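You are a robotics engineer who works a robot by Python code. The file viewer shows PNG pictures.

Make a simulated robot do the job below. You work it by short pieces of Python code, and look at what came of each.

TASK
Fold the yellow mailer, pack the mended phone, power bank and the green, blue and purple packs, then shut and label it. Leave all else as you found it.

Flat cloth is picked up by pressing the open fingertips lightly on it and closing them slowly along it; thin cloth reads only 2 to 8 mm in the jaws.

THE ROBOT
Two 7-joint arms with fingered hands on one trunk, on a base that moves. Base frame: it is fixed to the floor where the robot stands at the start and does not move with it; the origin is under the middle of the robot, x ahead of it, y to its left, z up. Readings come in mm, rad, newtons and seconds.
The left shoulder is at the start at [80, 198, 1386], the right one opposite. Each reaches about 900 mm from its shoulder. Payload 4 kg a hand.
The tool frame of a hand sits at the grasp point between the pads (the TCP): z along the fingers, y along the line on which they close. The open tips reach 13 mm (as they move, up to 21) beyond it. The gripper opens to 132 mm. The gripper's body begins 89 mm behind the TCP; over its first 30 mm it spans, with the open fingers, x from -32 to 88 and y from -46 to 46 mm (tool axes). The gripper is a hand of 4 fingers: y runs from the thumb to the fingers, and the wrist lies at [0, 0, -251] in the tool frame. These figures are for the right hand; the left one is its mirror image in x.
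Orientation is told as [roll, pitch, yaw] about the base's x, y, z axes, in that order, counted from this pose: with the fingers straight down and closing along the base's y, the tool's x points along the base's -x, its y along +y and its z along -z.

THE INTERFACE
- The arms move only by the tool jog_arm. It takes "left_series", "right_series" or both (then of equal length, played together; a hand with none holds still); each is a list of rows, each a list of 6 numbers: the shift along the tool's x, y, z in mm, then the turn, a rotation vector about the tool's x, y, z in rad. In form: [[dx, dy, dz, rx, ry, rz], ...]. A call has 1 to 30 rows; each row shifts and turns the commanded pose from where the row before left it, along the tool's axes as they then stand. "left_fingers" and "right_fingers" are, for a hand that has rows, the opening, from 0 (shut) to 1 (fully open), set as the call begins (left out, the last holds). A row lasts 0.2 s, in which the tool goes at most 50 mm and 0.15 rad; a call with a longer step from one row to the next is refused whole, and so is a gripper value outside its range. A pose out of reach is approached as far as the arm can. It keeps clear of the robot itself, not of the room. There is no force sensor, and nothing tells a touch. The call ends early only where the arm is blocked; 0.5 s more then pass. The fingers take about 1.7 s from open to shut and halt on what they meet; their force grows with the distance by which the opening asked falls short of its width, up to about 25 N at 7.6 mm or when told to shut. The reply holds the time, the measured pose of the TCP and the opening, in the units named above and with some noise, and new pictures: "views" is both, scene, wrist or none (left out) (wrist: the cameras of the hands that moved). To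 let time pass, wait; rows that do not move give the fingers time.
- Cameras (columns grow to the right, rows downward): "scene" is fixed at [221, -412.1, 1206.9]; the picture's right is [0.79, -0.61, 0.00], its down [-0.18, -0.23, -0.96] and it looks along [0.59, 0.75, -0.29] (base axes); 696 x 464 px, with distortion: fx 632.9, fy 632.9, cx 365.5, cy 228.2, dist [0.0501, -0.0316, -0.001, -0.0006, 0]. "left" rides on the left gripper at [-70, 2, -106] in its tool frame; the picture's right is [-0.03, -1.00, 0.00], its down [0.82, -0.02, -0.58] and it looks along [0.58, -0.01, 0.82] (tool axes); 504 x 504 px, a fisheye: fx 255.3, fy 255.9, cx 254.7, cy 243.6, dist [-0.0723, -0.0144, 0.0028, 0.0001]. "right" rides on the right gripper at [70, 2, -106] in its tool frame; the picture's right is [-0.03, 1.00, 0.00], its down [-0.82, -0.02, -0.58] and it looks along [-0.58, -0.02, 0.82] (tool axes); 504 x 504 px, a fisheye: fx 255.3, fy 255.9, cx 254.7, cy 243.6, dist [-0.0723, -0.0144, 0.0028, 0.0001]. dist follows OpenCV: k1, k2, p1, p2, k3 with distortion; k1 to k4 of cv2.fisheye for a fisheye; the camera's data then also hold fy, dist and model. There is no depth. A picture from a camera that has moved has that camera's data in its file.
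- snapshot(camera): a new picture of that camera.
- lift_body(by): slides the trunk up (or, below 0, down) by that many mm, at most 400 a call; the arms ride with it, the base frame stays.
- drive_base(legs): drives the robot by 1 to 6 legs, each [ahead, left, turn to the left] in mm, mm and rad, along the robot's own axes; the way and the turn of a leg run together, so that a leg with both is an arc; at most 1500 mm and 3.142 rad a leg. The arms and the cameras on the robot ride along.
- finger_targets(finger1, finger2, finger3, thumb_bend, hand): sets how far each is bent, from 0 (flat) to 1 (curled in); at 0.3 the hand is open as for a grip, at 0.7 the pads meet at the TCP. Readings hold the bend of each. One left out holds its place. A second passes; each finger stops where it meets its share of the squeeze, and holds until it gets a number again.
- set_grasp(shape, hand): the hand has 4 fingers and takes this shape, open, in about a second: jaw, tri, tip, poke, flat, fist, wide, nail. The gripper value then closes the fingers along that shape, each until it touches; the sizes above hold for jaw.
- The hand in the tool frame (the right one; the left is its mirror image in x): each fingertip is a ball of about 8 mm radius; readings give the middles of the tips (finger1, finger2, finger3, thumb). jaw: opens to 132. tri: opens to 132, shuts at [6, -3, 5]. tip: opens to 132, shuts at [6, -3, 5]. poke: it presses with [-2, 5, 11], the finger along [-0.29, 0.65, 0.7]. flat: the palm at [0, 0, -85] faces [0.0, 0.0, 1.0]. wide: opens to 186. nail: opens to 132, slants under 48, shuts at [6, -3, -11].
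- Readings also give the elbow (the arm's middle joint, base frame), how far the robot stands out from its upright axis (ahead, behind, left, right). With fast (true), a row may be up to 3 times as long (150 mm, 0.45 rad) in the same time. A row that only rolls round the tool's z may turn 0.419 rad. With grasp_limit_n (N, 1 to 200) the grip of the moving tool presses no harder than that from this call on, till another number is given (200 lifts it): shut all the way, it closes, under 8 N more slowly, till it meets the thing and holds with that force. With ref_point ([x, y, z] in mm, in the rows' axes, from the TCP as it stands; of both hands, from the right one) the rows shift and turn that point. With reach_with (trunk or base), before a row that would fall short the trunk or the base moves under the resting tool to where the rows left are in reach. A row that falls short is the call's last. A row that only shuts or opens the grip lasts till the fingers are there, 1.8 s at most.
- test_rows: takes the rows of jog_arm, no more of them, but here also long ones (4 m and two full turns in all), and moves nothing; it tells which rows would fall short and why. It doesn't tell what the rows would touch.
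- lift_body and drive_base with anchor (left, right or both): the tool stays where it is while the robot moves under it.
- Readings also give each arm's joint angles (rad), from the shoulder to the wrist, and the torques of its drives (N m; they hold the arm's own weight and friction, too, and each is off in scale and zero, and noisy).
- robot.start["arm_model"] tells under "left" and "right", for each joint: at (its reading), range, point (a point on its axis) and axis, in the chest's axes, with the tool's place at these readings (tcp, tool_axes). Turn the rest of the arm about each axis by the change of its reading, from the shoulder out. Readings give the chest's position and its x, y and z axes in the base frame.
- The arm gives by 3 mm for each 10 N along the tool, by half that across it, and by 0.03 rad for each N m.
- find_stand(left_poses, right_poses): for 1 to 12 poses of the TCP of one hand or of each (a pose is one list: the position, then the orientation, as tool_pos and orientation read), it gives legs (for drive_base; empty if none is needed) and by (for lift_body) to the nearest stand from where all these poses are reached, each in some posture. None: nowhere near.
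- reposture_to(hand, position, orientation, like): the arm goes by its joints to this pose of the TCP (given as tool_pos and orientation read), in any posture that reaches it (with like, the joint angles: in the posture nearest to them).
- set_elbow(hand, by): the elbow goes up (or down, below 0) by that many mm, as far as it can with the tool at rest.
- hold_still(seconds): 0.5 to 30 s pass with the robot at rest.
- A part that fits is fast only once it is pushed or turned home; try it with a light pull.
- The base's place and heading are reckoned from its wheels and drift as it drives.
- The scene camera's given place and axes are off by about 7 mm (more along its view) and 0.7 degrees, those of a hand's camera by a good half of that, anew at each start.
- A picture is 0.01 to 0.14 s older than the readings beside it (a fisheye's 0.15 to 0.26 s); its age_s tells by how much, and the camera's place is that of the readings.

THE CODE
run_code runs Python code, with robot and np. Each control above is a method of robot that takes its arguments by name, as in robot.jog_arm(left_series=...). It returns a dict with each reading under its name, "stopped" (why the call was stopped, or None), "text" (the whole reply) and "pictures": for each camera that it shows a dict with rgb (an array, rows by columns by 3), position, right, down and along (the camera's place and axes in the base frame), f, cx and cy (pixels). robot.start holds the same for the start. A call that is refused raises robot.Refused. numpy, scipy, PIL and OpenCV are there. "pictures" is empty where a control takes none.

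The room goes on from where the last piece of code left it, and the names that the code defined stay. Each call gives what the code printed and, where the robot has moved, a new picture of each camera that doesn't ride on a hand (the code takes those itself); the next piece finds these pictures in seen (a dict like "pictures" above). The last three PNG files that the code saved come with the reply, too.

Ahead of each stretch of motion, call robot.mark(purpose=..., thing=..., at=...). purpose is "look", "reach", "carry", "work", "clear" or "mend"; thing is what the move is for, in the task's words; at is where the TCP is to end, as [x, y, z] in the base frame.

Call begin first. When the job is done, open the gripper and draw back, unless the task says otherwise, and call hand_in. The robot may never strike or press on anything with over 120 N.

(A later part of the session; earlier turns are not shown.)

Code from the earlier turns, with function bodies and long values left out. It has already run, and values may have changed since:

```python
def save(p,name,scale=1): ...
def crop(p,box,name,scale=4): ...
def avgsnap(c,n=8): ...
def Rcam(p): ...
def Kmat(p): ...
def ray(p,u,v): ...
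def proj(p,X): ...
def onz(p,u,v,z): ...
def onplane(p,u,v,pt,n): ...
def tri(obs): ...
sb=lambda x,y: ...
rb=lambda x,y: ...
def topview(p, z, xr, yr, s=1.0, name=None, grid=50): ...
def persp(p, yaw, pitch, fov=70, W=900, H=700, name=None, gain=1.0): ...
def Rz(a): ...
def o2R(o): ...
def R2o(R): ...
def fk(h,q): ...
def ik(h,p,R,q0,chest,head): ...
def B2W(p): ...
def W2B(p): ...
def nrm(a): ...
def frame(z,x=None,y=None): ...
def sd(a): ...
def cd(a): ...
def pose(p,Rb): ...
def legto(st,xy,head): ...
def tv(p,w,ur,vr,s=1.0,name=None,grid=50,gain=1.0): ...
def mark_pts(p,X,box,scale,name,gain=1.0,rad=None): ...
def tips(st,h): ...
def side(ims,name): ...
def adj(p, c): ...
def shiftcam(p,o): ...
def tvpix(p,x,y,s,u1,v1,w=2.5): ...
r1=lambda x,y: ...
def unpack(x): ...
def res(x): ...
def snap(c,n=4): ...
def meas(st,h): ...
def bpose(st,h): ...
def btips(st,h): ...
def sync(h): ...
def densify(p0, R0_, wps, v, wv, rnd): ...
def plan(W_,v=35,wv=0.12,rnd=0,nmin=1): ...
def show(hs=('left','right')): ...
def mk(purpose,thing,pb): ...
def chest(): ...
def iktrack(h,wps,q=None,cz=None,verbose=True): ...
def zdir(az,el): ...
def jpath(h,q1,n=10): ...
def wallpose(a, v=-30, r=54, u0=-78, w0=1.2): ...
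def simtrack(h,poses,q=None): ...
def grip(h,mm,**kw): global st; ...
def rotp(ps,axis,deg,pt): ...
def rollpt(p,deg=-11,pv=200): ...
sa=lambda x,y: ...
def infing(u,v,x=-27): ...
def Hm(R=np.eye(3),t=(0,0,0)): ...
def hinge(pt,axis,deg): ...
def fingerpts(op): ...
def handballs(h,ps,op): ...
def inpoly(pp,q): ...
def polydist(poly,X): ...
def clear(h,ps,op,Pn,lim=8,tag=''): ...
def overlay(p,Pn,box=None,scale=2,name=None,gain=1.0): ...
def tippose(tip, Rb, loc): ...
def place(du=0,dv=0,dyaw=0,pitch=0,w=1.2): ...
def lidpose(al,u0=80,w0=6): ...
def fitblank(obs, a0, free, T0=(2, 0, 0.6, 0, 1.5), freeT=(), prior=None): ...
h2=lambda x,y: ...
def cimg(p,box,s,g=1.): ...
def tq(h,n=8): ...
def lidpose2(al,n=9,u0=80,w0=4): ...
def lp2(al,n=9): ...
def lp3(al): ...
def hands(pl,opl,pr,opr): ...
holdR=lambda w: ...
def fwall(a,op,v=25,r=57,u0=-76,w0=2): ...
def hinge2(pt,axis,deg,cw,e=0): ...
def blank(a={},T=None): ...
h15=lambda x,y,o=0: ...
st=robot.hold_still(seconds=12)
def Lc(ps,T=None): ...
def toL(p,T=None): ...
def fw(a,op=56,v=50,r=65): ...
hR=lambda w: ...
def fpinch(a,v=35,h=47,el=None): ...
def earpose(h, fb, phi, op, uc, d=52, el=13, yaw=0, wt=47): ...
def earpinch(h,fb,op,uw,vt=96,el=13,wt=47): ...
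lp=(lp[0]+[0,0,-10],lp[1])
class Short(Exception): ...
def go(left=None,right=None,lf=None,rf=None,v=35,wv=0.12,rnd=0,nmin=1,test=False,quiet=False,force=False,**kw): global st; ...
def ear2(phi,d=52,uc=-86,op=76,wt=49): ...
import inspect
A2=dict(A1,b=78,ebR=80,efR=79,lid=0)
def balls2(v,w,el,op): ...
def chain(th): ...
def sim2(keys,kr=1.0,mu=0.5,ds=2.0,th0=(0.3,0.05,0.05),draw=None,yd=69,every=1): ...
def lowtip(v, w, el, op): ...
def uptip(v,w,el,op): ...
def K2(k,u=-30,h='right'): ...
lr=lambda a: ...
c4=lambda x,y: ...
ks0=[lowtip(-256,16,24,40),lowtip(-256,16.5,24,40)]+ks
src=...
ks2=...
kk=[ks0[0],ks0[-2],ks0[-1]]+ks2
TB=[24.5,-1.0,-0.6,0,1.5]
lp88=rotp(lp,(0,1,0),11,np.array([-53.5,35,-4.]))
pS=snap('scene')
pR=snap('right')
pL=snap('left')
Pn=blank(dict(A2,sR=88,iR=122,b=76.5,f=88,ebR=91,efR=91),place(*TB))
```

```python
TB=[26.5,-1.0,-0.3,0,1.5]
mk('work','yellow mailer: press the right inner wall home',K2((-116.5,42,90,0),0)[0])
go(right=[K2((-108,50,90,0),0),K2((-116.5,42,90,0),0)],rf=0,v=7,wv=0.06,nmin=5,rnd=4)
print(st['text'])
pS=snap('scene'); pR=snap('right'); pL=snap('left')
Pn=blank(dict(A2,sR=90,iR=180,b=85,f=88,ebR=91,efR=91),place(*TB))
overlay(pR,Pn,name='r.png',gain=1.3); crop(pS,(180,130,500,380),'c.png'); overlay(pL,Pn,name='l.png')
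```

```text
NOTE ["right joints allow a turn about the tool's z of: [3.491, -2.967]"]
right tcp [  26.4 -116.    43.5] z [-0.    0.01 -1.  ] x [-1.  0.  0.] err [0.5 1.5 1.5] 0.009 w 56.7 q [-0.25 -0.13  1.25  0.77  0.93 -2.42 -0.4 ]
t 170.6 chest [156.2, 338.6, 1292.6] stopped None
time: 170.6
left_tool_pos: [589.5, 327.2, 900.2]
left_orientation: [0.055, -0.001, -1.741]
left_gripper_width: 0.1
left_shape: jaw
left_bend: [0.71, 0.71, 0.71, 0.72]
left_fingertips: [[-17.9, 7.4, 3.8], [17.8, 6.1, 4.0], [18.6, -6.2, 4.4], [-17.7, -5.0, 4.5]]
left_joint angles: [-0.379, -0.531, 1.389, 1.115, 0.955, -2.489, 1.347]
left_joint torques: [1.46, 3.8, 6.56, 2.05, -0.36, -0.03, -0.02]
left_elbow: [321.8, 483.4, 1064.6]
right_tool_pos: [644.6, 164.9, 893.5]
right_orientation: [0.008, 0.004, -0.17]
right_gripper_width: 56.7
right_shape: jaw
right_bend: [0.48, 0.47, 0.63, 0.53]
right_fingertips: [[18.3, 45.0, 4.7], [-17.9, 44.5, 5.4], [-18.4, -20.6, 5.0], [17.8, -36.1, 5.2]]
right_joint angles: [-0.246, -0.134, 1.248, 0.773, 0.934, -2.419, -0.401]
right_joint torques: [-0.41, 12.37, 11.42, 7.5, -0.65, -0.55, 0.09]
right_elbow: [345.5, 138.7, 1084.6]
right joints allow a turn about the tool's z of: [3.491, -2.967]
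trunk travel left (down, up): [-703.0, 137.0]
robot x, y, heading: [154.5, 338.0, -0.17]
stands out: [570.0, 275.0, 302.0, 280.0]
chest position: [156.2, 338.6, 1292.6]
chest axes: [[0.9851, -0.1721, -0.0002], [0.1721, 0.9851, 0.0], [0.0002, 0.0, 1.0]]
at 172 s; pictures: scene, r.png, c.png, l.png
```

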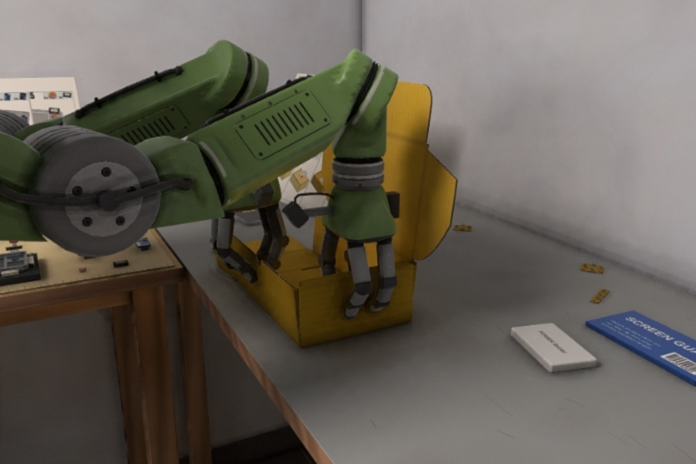

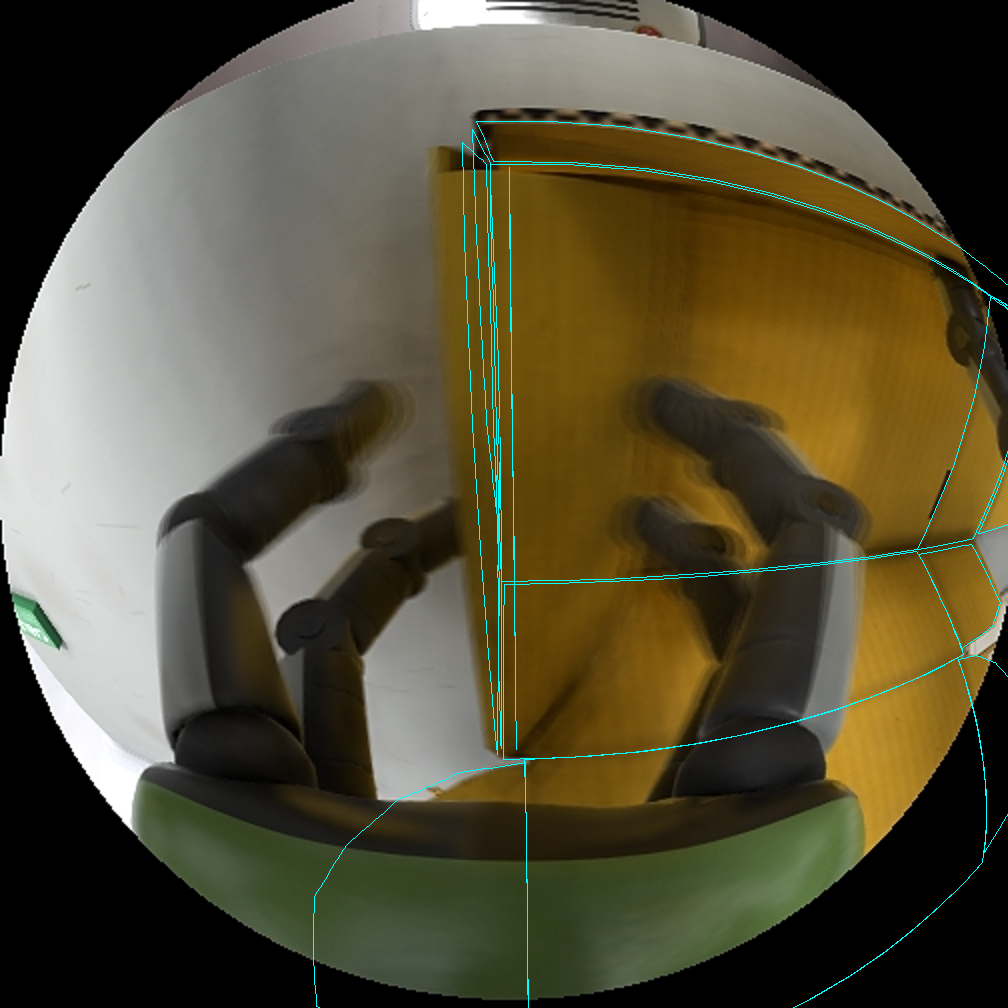

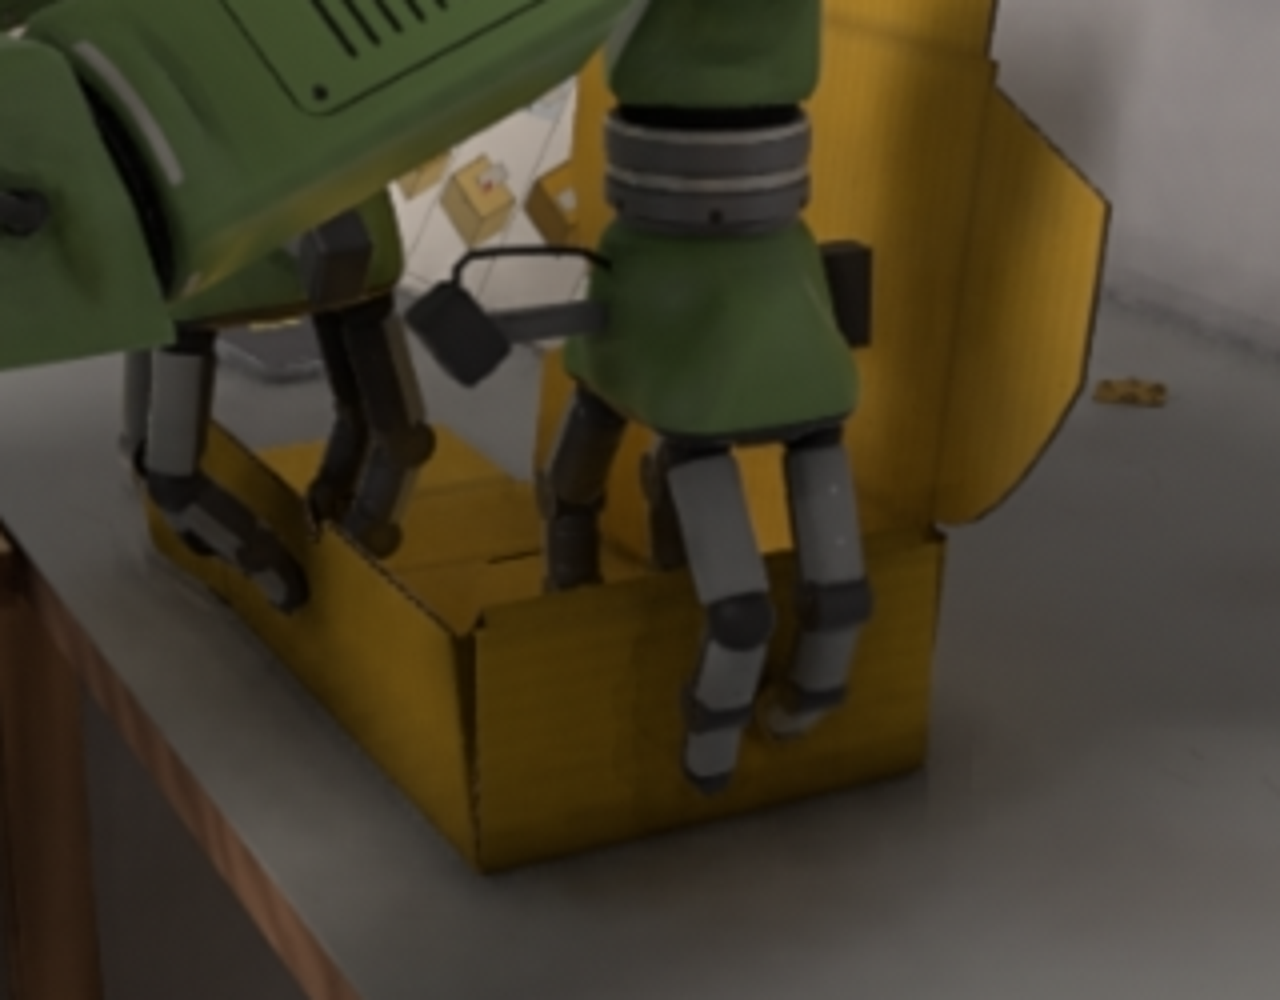

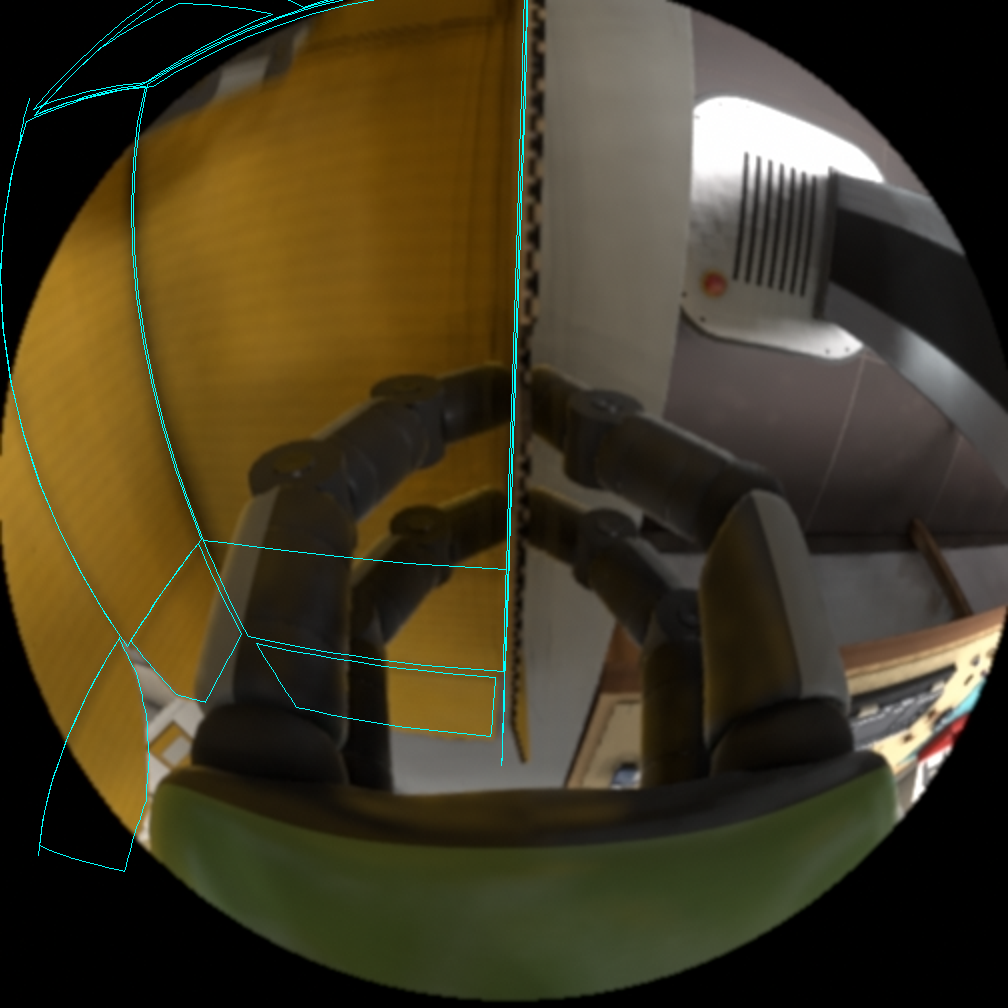

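```python
r=robot.snapshot(camera='right'); print(r['text'])
pS=snap('scene'); pR=snap('right')
overlay(pR,Pn,name='r.png',gain=1.3); crop(pS,(180,130,500,380),'c.png')
```

```text
taken
at 174 s; pictures: r.png, c.png
```

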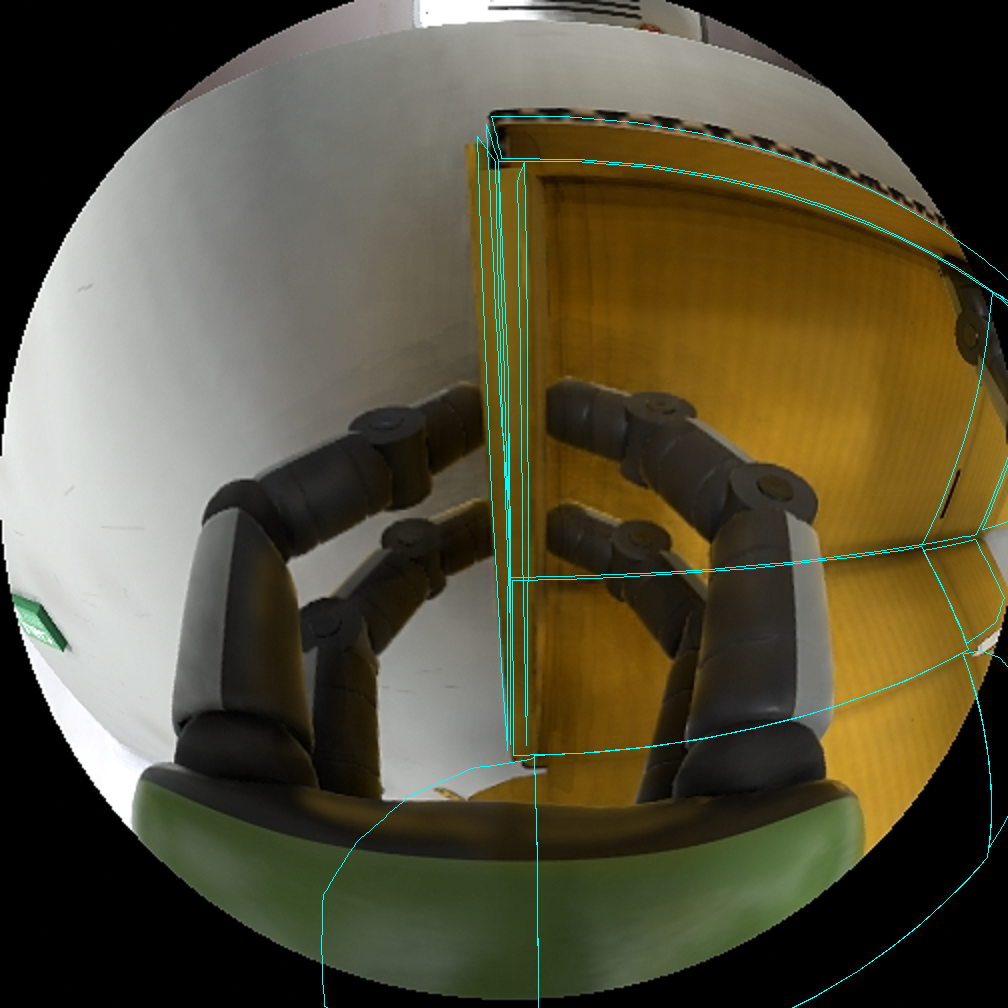

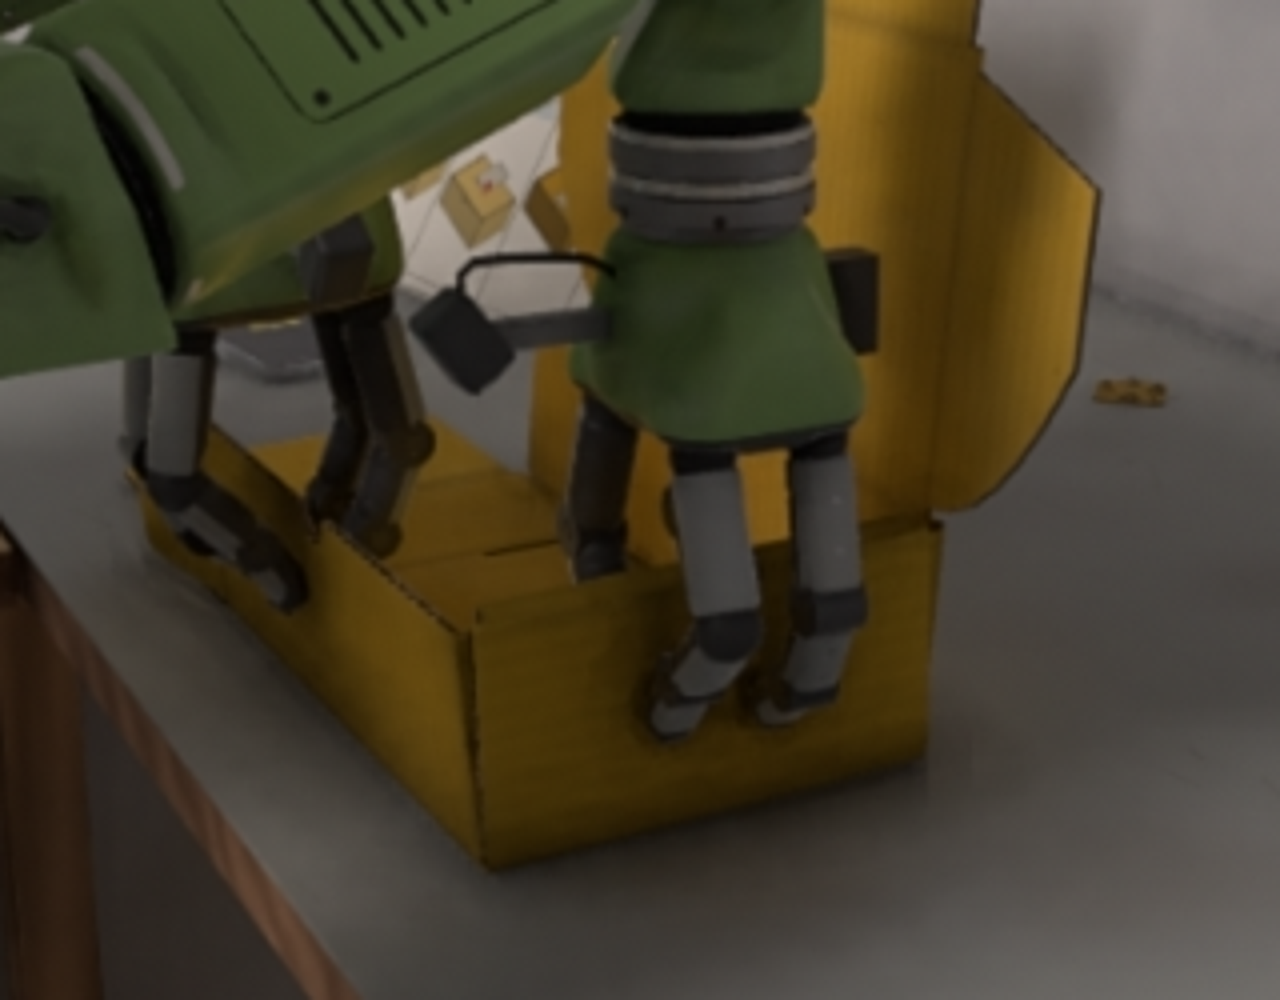

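```python
mk('work','yellow mailer: press the right inner wall down into its slots',K2((-116.5,33,90,0),0)[0])
go(right=[K2((-116.5,33,90,0),0)],v=4)
print(st['text'])
pS=snap('scene'); pR=snap('right'); pL=snap('left')
overlay(pR,Pn,box=(170,30,380,420),scale=3,name='r.png',gain=1.6); crop(pS,(180,130,500,380),'c.png');overlay(pL,Pn,name='l.png')
```

```text
NOTE ["right joints allow a turn about the tool's z of: [3.665, -2.967]"]
right tcp [  28.6 -119.2   38.2] z [ 0.  0. -1.] x [-1.    0.01 -0.  ] err [ 2.7 -1.7  5.2] 0.01 w 24.2 q [-0.24 -0.13  1.23  0.78  0.91 -2.4  -0.41]
t 174.4 chest [155.9, 337.7, 1291.6] stopped None
time: 174.4
left_tool_pos: [591.2, 328.0, 901.3]
left_orientation: [0.056, 0.001, -1.738]
left_gripper_width: 0.0
left_shape: jaw
left_bend: [0.71, 0.71, 0.71, 0.72]
left_fingertips: [[-17.9, 7.4, 3.8], [17.8, 6.1, 4.0], [18.6, -6.2, 4.4], [-17.7, -5.0, 4.5]]
left_joint angles: [-0.377, -0.532, 1.389, 1.119, 0.951, -2.489, 1.349]
left_joint torques: [-0.19, 3.05, 6.15, 1.75, 0.69, 0.57, -0.22]
left_elbow: [321.8, 483.4, 1064.6]
right_tool_pos: [646.2, 161.4, 888.2]
right_orientation: [0.002, -0.003, -0.182]
right_gripper_width: 24.2
right_shape: jaw
right_bend: [0.68, 0.67, 0.72, 0.64]
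right_fingertips: [[18.3, 14.5, 1.0], [-18.1, 16.0, 0.9], [-18.0, -4.5, 3.2], [18.0, -7.0, -1.7]]
right_joint angles: [-0.244, -0.133, 1.232, 0.782, 0.909, -2.4, -0.408]
right_joint torques: [-4.17, 9.47, 7.1, 5.27, 1.81, 1.1, -0.29]
right_elbow: [342.9, 140.2, 1081.6]
right joints allow a turn about the tool's z of: [3.665, -2.967]
trunk travel left (down, up): [-703.0, 137.0]
robot x, y, heading: [154.6, 338.0, -0.17]
stands out: [571.0, 275.0, 300.0, 281.0]
chest position: [155.9, 337.7, 1291.6]
chest axes: [[0.9851, -0.1722, -0.0005], [0.1722, 0.9851, 0.0008], [0.0003, -0.0009, 1.0]]
at 174 s; pictures: scene, r.png, c.png, l.png
```

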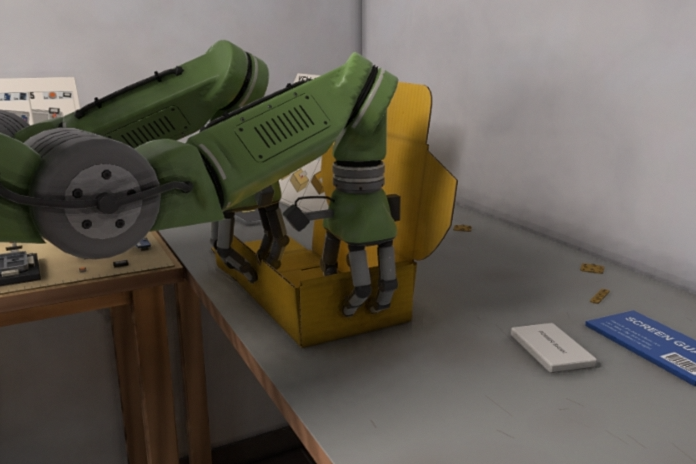

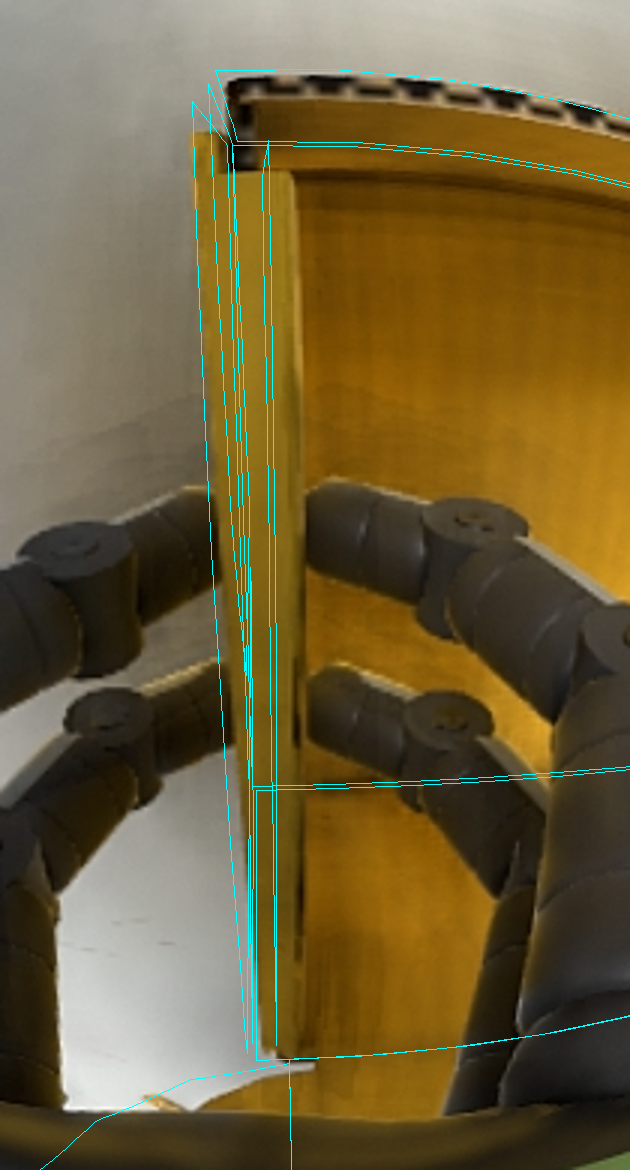

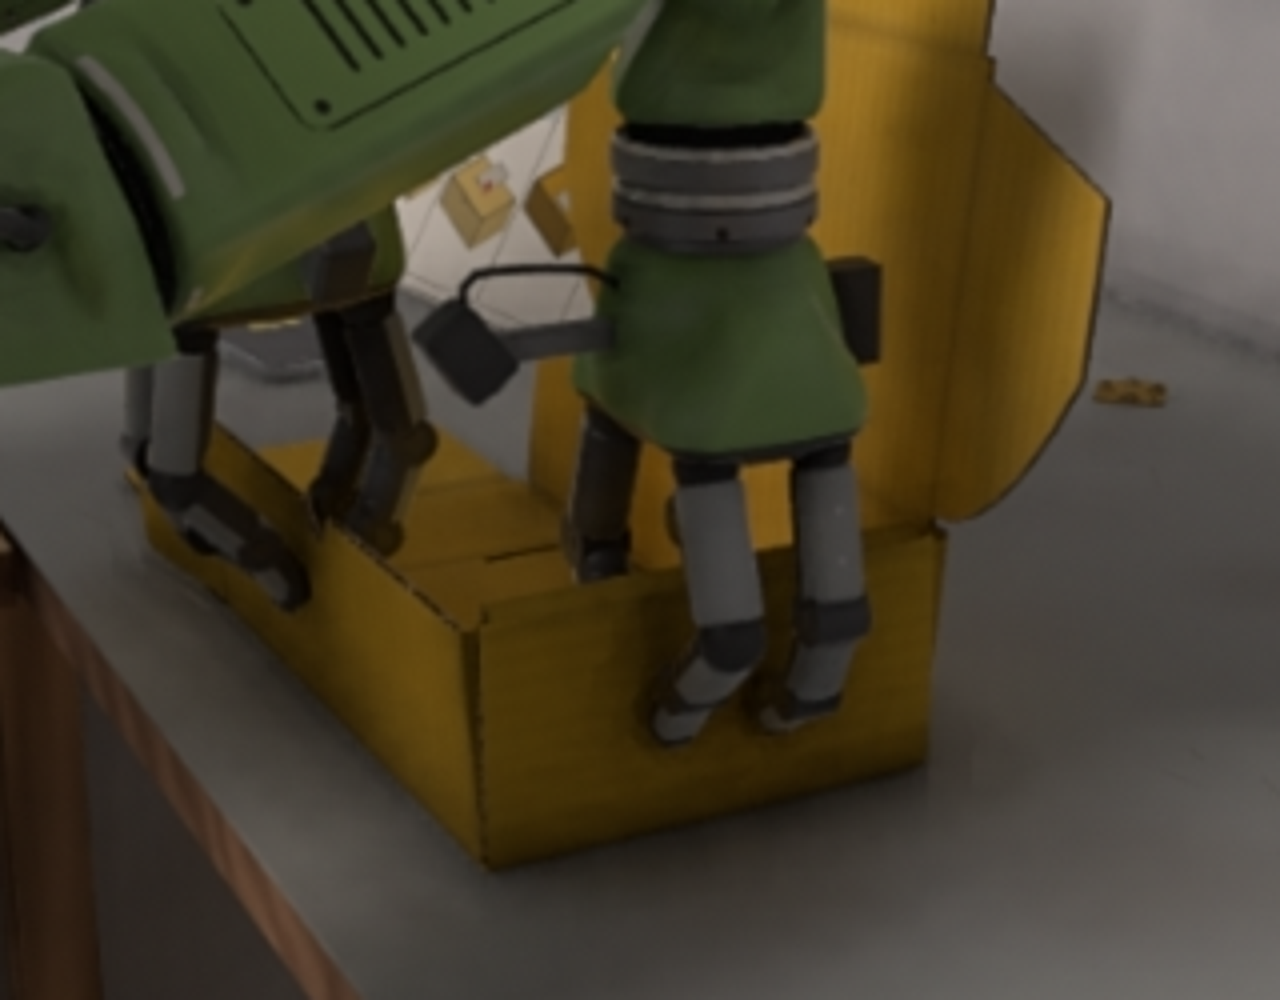

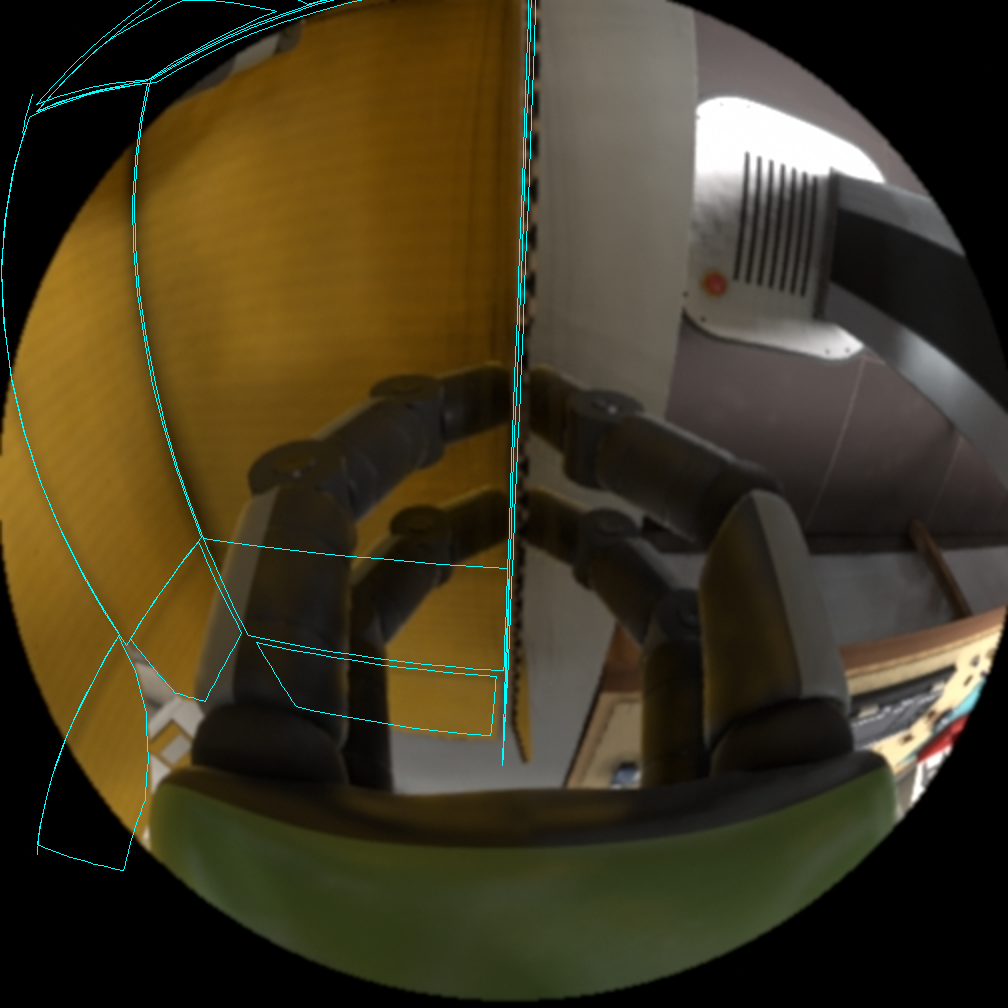

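```python
pR=snap('right',8)
im=tv(pR,2.8,(-70,120),(-140,-70),s=6,name='t.png',grid=10,gain=1.8)
crop({'rgb':np.clip(pR['rgb']*1.7,0,255).astype(np.uint8)},(230,50,300,210),'c.png',scale=7)
crop({'rgb':np.clip(pR['rgb']*1.7,0,255).astype(np.uint8)},(230,230,300,400),'d.png',scale=7)
print(np.round(W2B(pR['position']),1)); print(np.round(btips(st,'right'),1))
```

```text
[ -44.2 -115.5  144.2]
[[  10.5 -104.4   37.2]
 [  46.9 -103.5   37.4]
 [  46.5 -124.    35. ]
 [  10.5 -125.9   39.8]]
at 174 s; pictures: t.png, c.png, d.png
```

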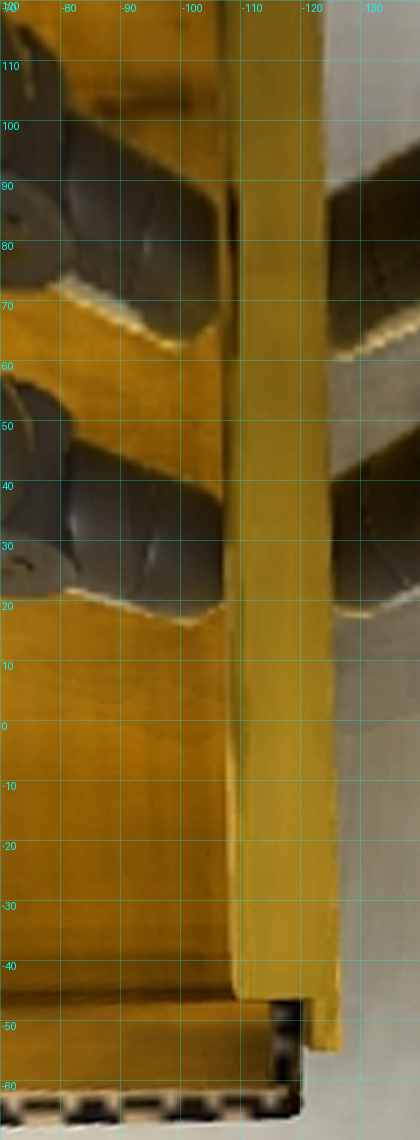

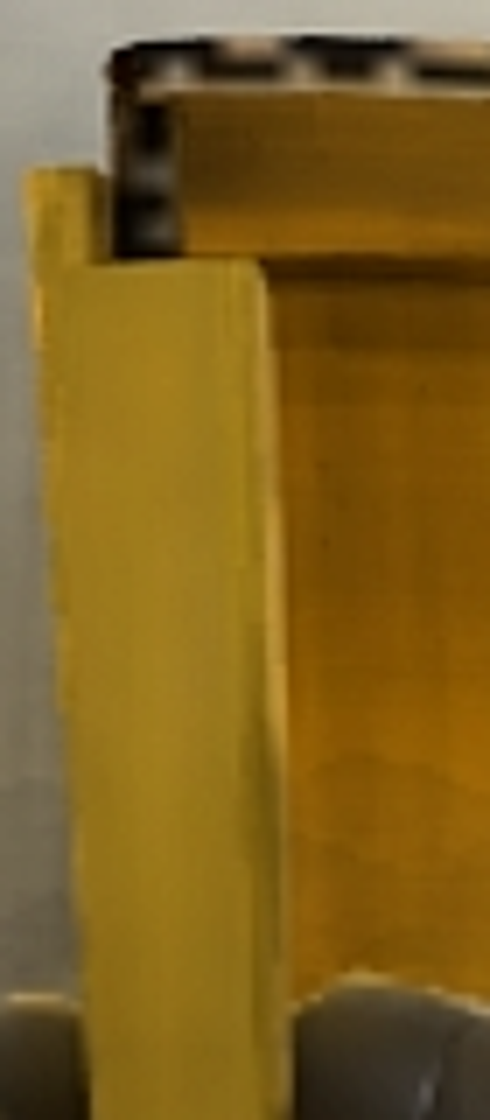

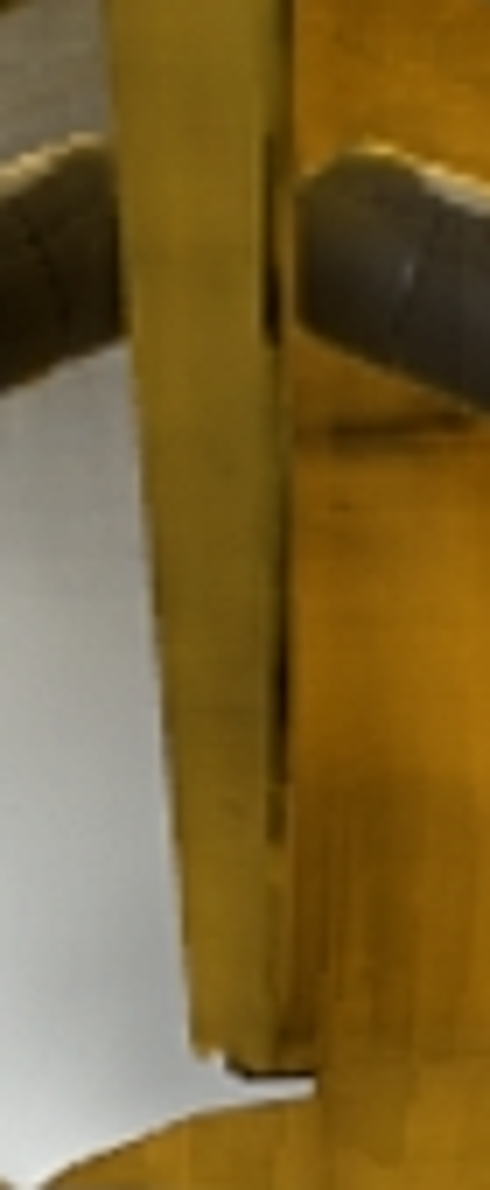

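```python
mk('work','yellow mailer: check that the right tabs hold',K2((-116.5,33,90,0),0)[0])
st=robot.jog_arm(right_series=[[0]*6]*3,right_fingers=28/132)
print(st['text'][-1100:])
pR=snap('right',6); pS=snap('scene')
im=tv(pR,2.8,(-70,120),(-140,-70),s=6,name='t.png',grid=10,gain=1.8)
overlay(pR,Pn,name='r.png',gain=1.3); crop(pS,(180,130,500,380),'c.png')
```

```text
38]
left_gripper_width: 0.0
left_shape: jaw
left_bend: [0.71, 0.71, 0.71, 0.72]
left_fingertips: [[-17.9, 7.4, 3.8], [17.8, 6.1, 4.0], [18.6, -6.2, 4.4], [-17.7, -5.0, 4.5]]
left_joint angles: [-0.377, -0.532, 1.389, 1.117, 0.953, -2.489, 1.349]
left_joint torques: [0.4, 3.44, 6.72, 2.27, 0.34, 0.42, -0.17]
left_elbow: [321.8, 483.4, 1064.6]
right_tool_pos: [644.5, 163.2, 886.3]
right_orientation: [0.005, 0.001, -0.171]
right_gripper_width: 28.5
right_shape: jaw
right_bend: [0.66, 0.65, 0.7, 0.63]
right_fingertips: [[17.6, 17.9, 0.5], [-18.3, 19.8, 1.3], [-17.4, -9.0, 2.6], [17.8, -9.8, -2.1]]
right_joint angles: [-0.246, -0.131, 1.223, 0.784, 0.909, -2.393, -0.421]
right_joint torques: [-2.56, 11.13, 9.46, 6.46, 0.69, 0.4, 0.05]
right_elbow: [343.6, 140.8, 1080.8]
right joints allow a turn about the tool's z of: [3.665, -2.967]
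trunk travel left (down, up): [-703.0, 137.0]
robot x, y, heading: [154.5, 338.1, -0.17]
stands out: [571.0, 275.0, 301.0, 281.0]
chest position: [155.1, 337.4, 1293.0]
chest axes: [[0.9851, -0.1721, -0.0002], [0.1721, 0.9851, 0.0003], [0.0001, -0.0004, 1.0]]
at 176 s; pictures: scene, t.png, r.png, c.png
```

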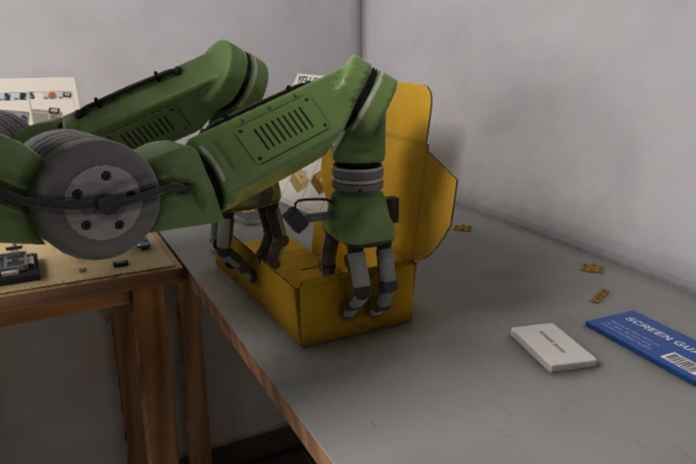

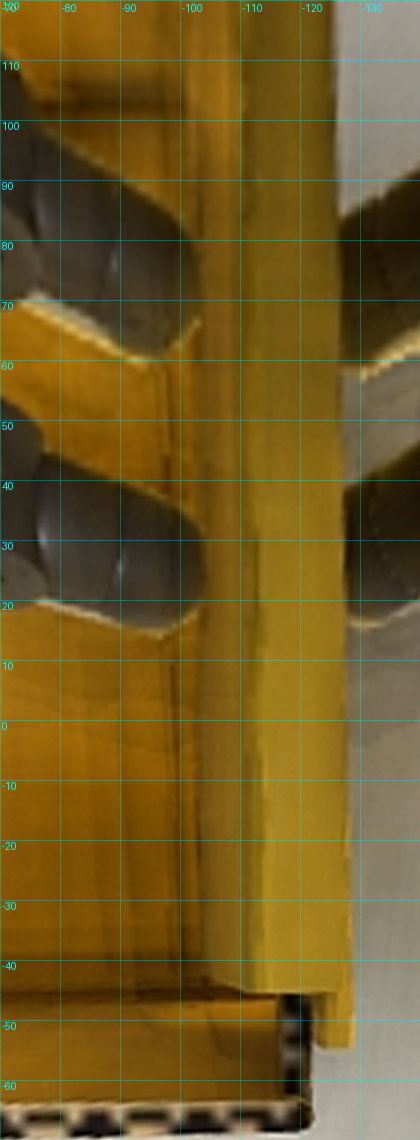

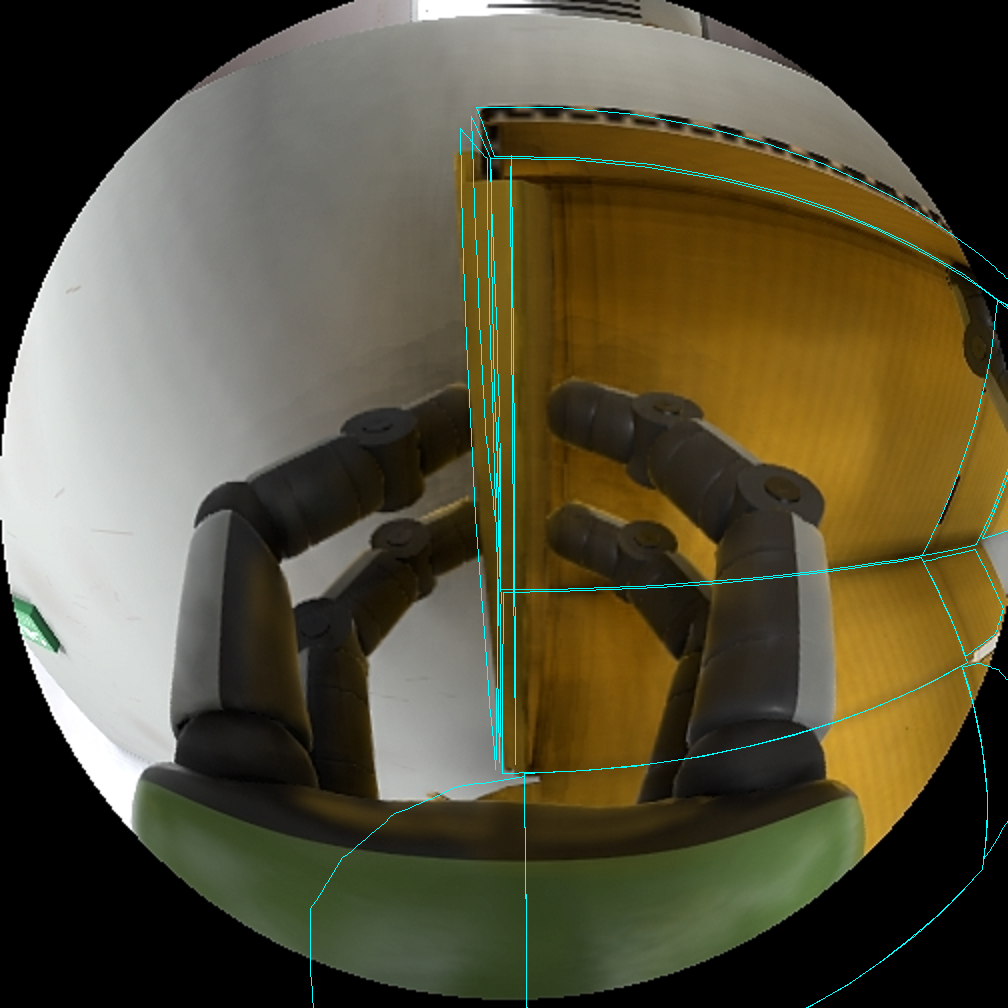

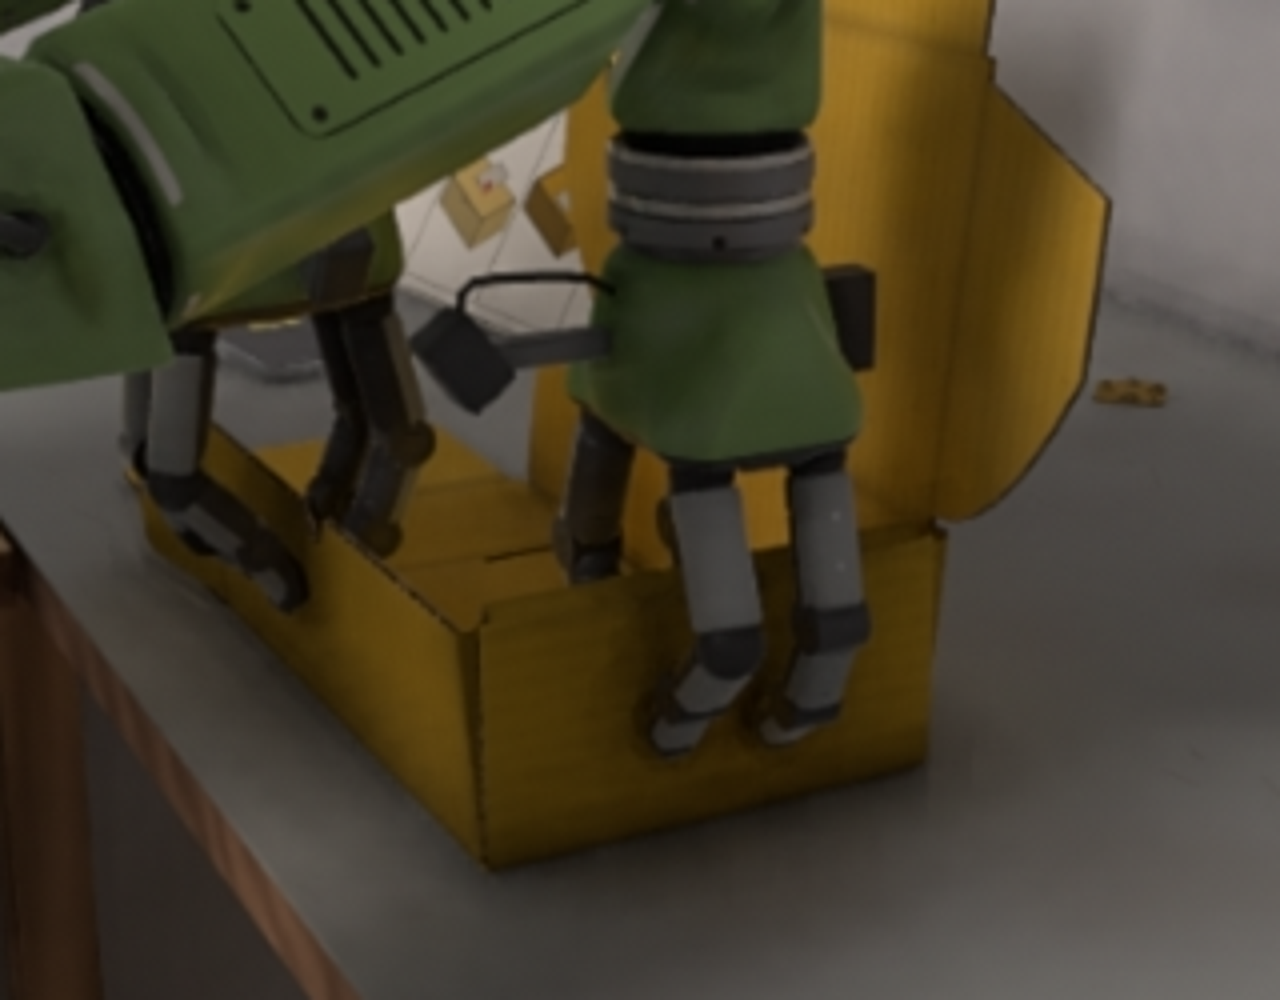

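```python
mk('work','yellow mailer: press the right inner wall out at its foot',K2((-116,15,90,0),0)[0])
go(right=[K2((-116,15,90,0),0)],v=8)
st=robot.jog_arm(right_series=[[0]*6]*4,right_fingers=0)
print(st['text'][-950:])
pR=snap('right',6); pS=snap('scene')
im=tv(pR,2.8,(-70,120),(-140,-70),s=6,name='t.png',grid=10,gain=1.8)
overlay(pR,Pn,name='r.png',gain=1.3); crop(pS,(180,130,500,380),'c.png')
print(np.round(W2B(pR['position']),1)); print(np.round(btips(st,'right'),1))
```

```text
NOTE ["right joints allow a turn about the tool's z of: [3.665, -2.967]"]
right tcp [  27.5 -118.3   21.3] z [ 0.01  0.   -1.  ] x [-1.    0.01 -0.  ] err [ 1.6 -1.3  6.3] 0.007 w 27.4 q [-0.25 -0.13  1.18  0.8   0.87 -2.34 -0.45]
t 177.0 chest [154.2, 337.3, 1292.8] stopped None
, [-17.7, -5.0, 4.5]]
left_joint angles: [-0.377, -0.531, 1.388, 1.119, 0.951, -2.487, 1.349]
left_joint torques: [0.09, 3.15, 7.17, 2.24, 0.44, 0.49, -0.16]
left_elbow: [321.8, 483.4, 1064.6]
right_tool_pos: [644.8, 163.3, 869.6]
right_orientation: [0.001, -0.006, -0.177]
right_gripper_width: 20.3
right_shape: jaw
right_bend: [0.7, 0.7, 0.71, 0.65]
right_fingertips: [[18.6, 11.3, 0.8], [-18.3, 12.0, 1.6], [-18.7, -7.0, 2.5], [18.0, -9.2, -0.3]]
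right_joint angles: [-0.248, -0.131, 1.173, 0.805, 0.864, -2.335, -0.452]
right_joint torques: [-3.51, 10.33, 8.41, 5.69, 1.3, 0.78, -0.11]
right_elbow: [341.9, 139.6, 1070.9]
right joints allow a turn about the tool's z of: [3.665, -2.967]
trunk travel left (down, up): [-703.0, 137.0]
robot x, y, heading: [154.6, 338.0, -0.17]
stands out: [570.0, 275.0, 301.0, 281.0]
chest position: [154.6, 337.5, 1292.7]
chest axes: [[0.9851, -0.1721, 0.0001], [0.1721, 0.9851, 0.0005], [-0.0002, -0.0005, 1.0]]
[ -45.3 -114.9  126. ]
[[   8.4 -106.1   18.7]
 [  45.3 -105.7   18.1]
 [  45.5 -124.7   17.2]
 [   8.8 -126.6   19.8]]
at 178 s; pictures: scene, t.png, r.png, c.png
```

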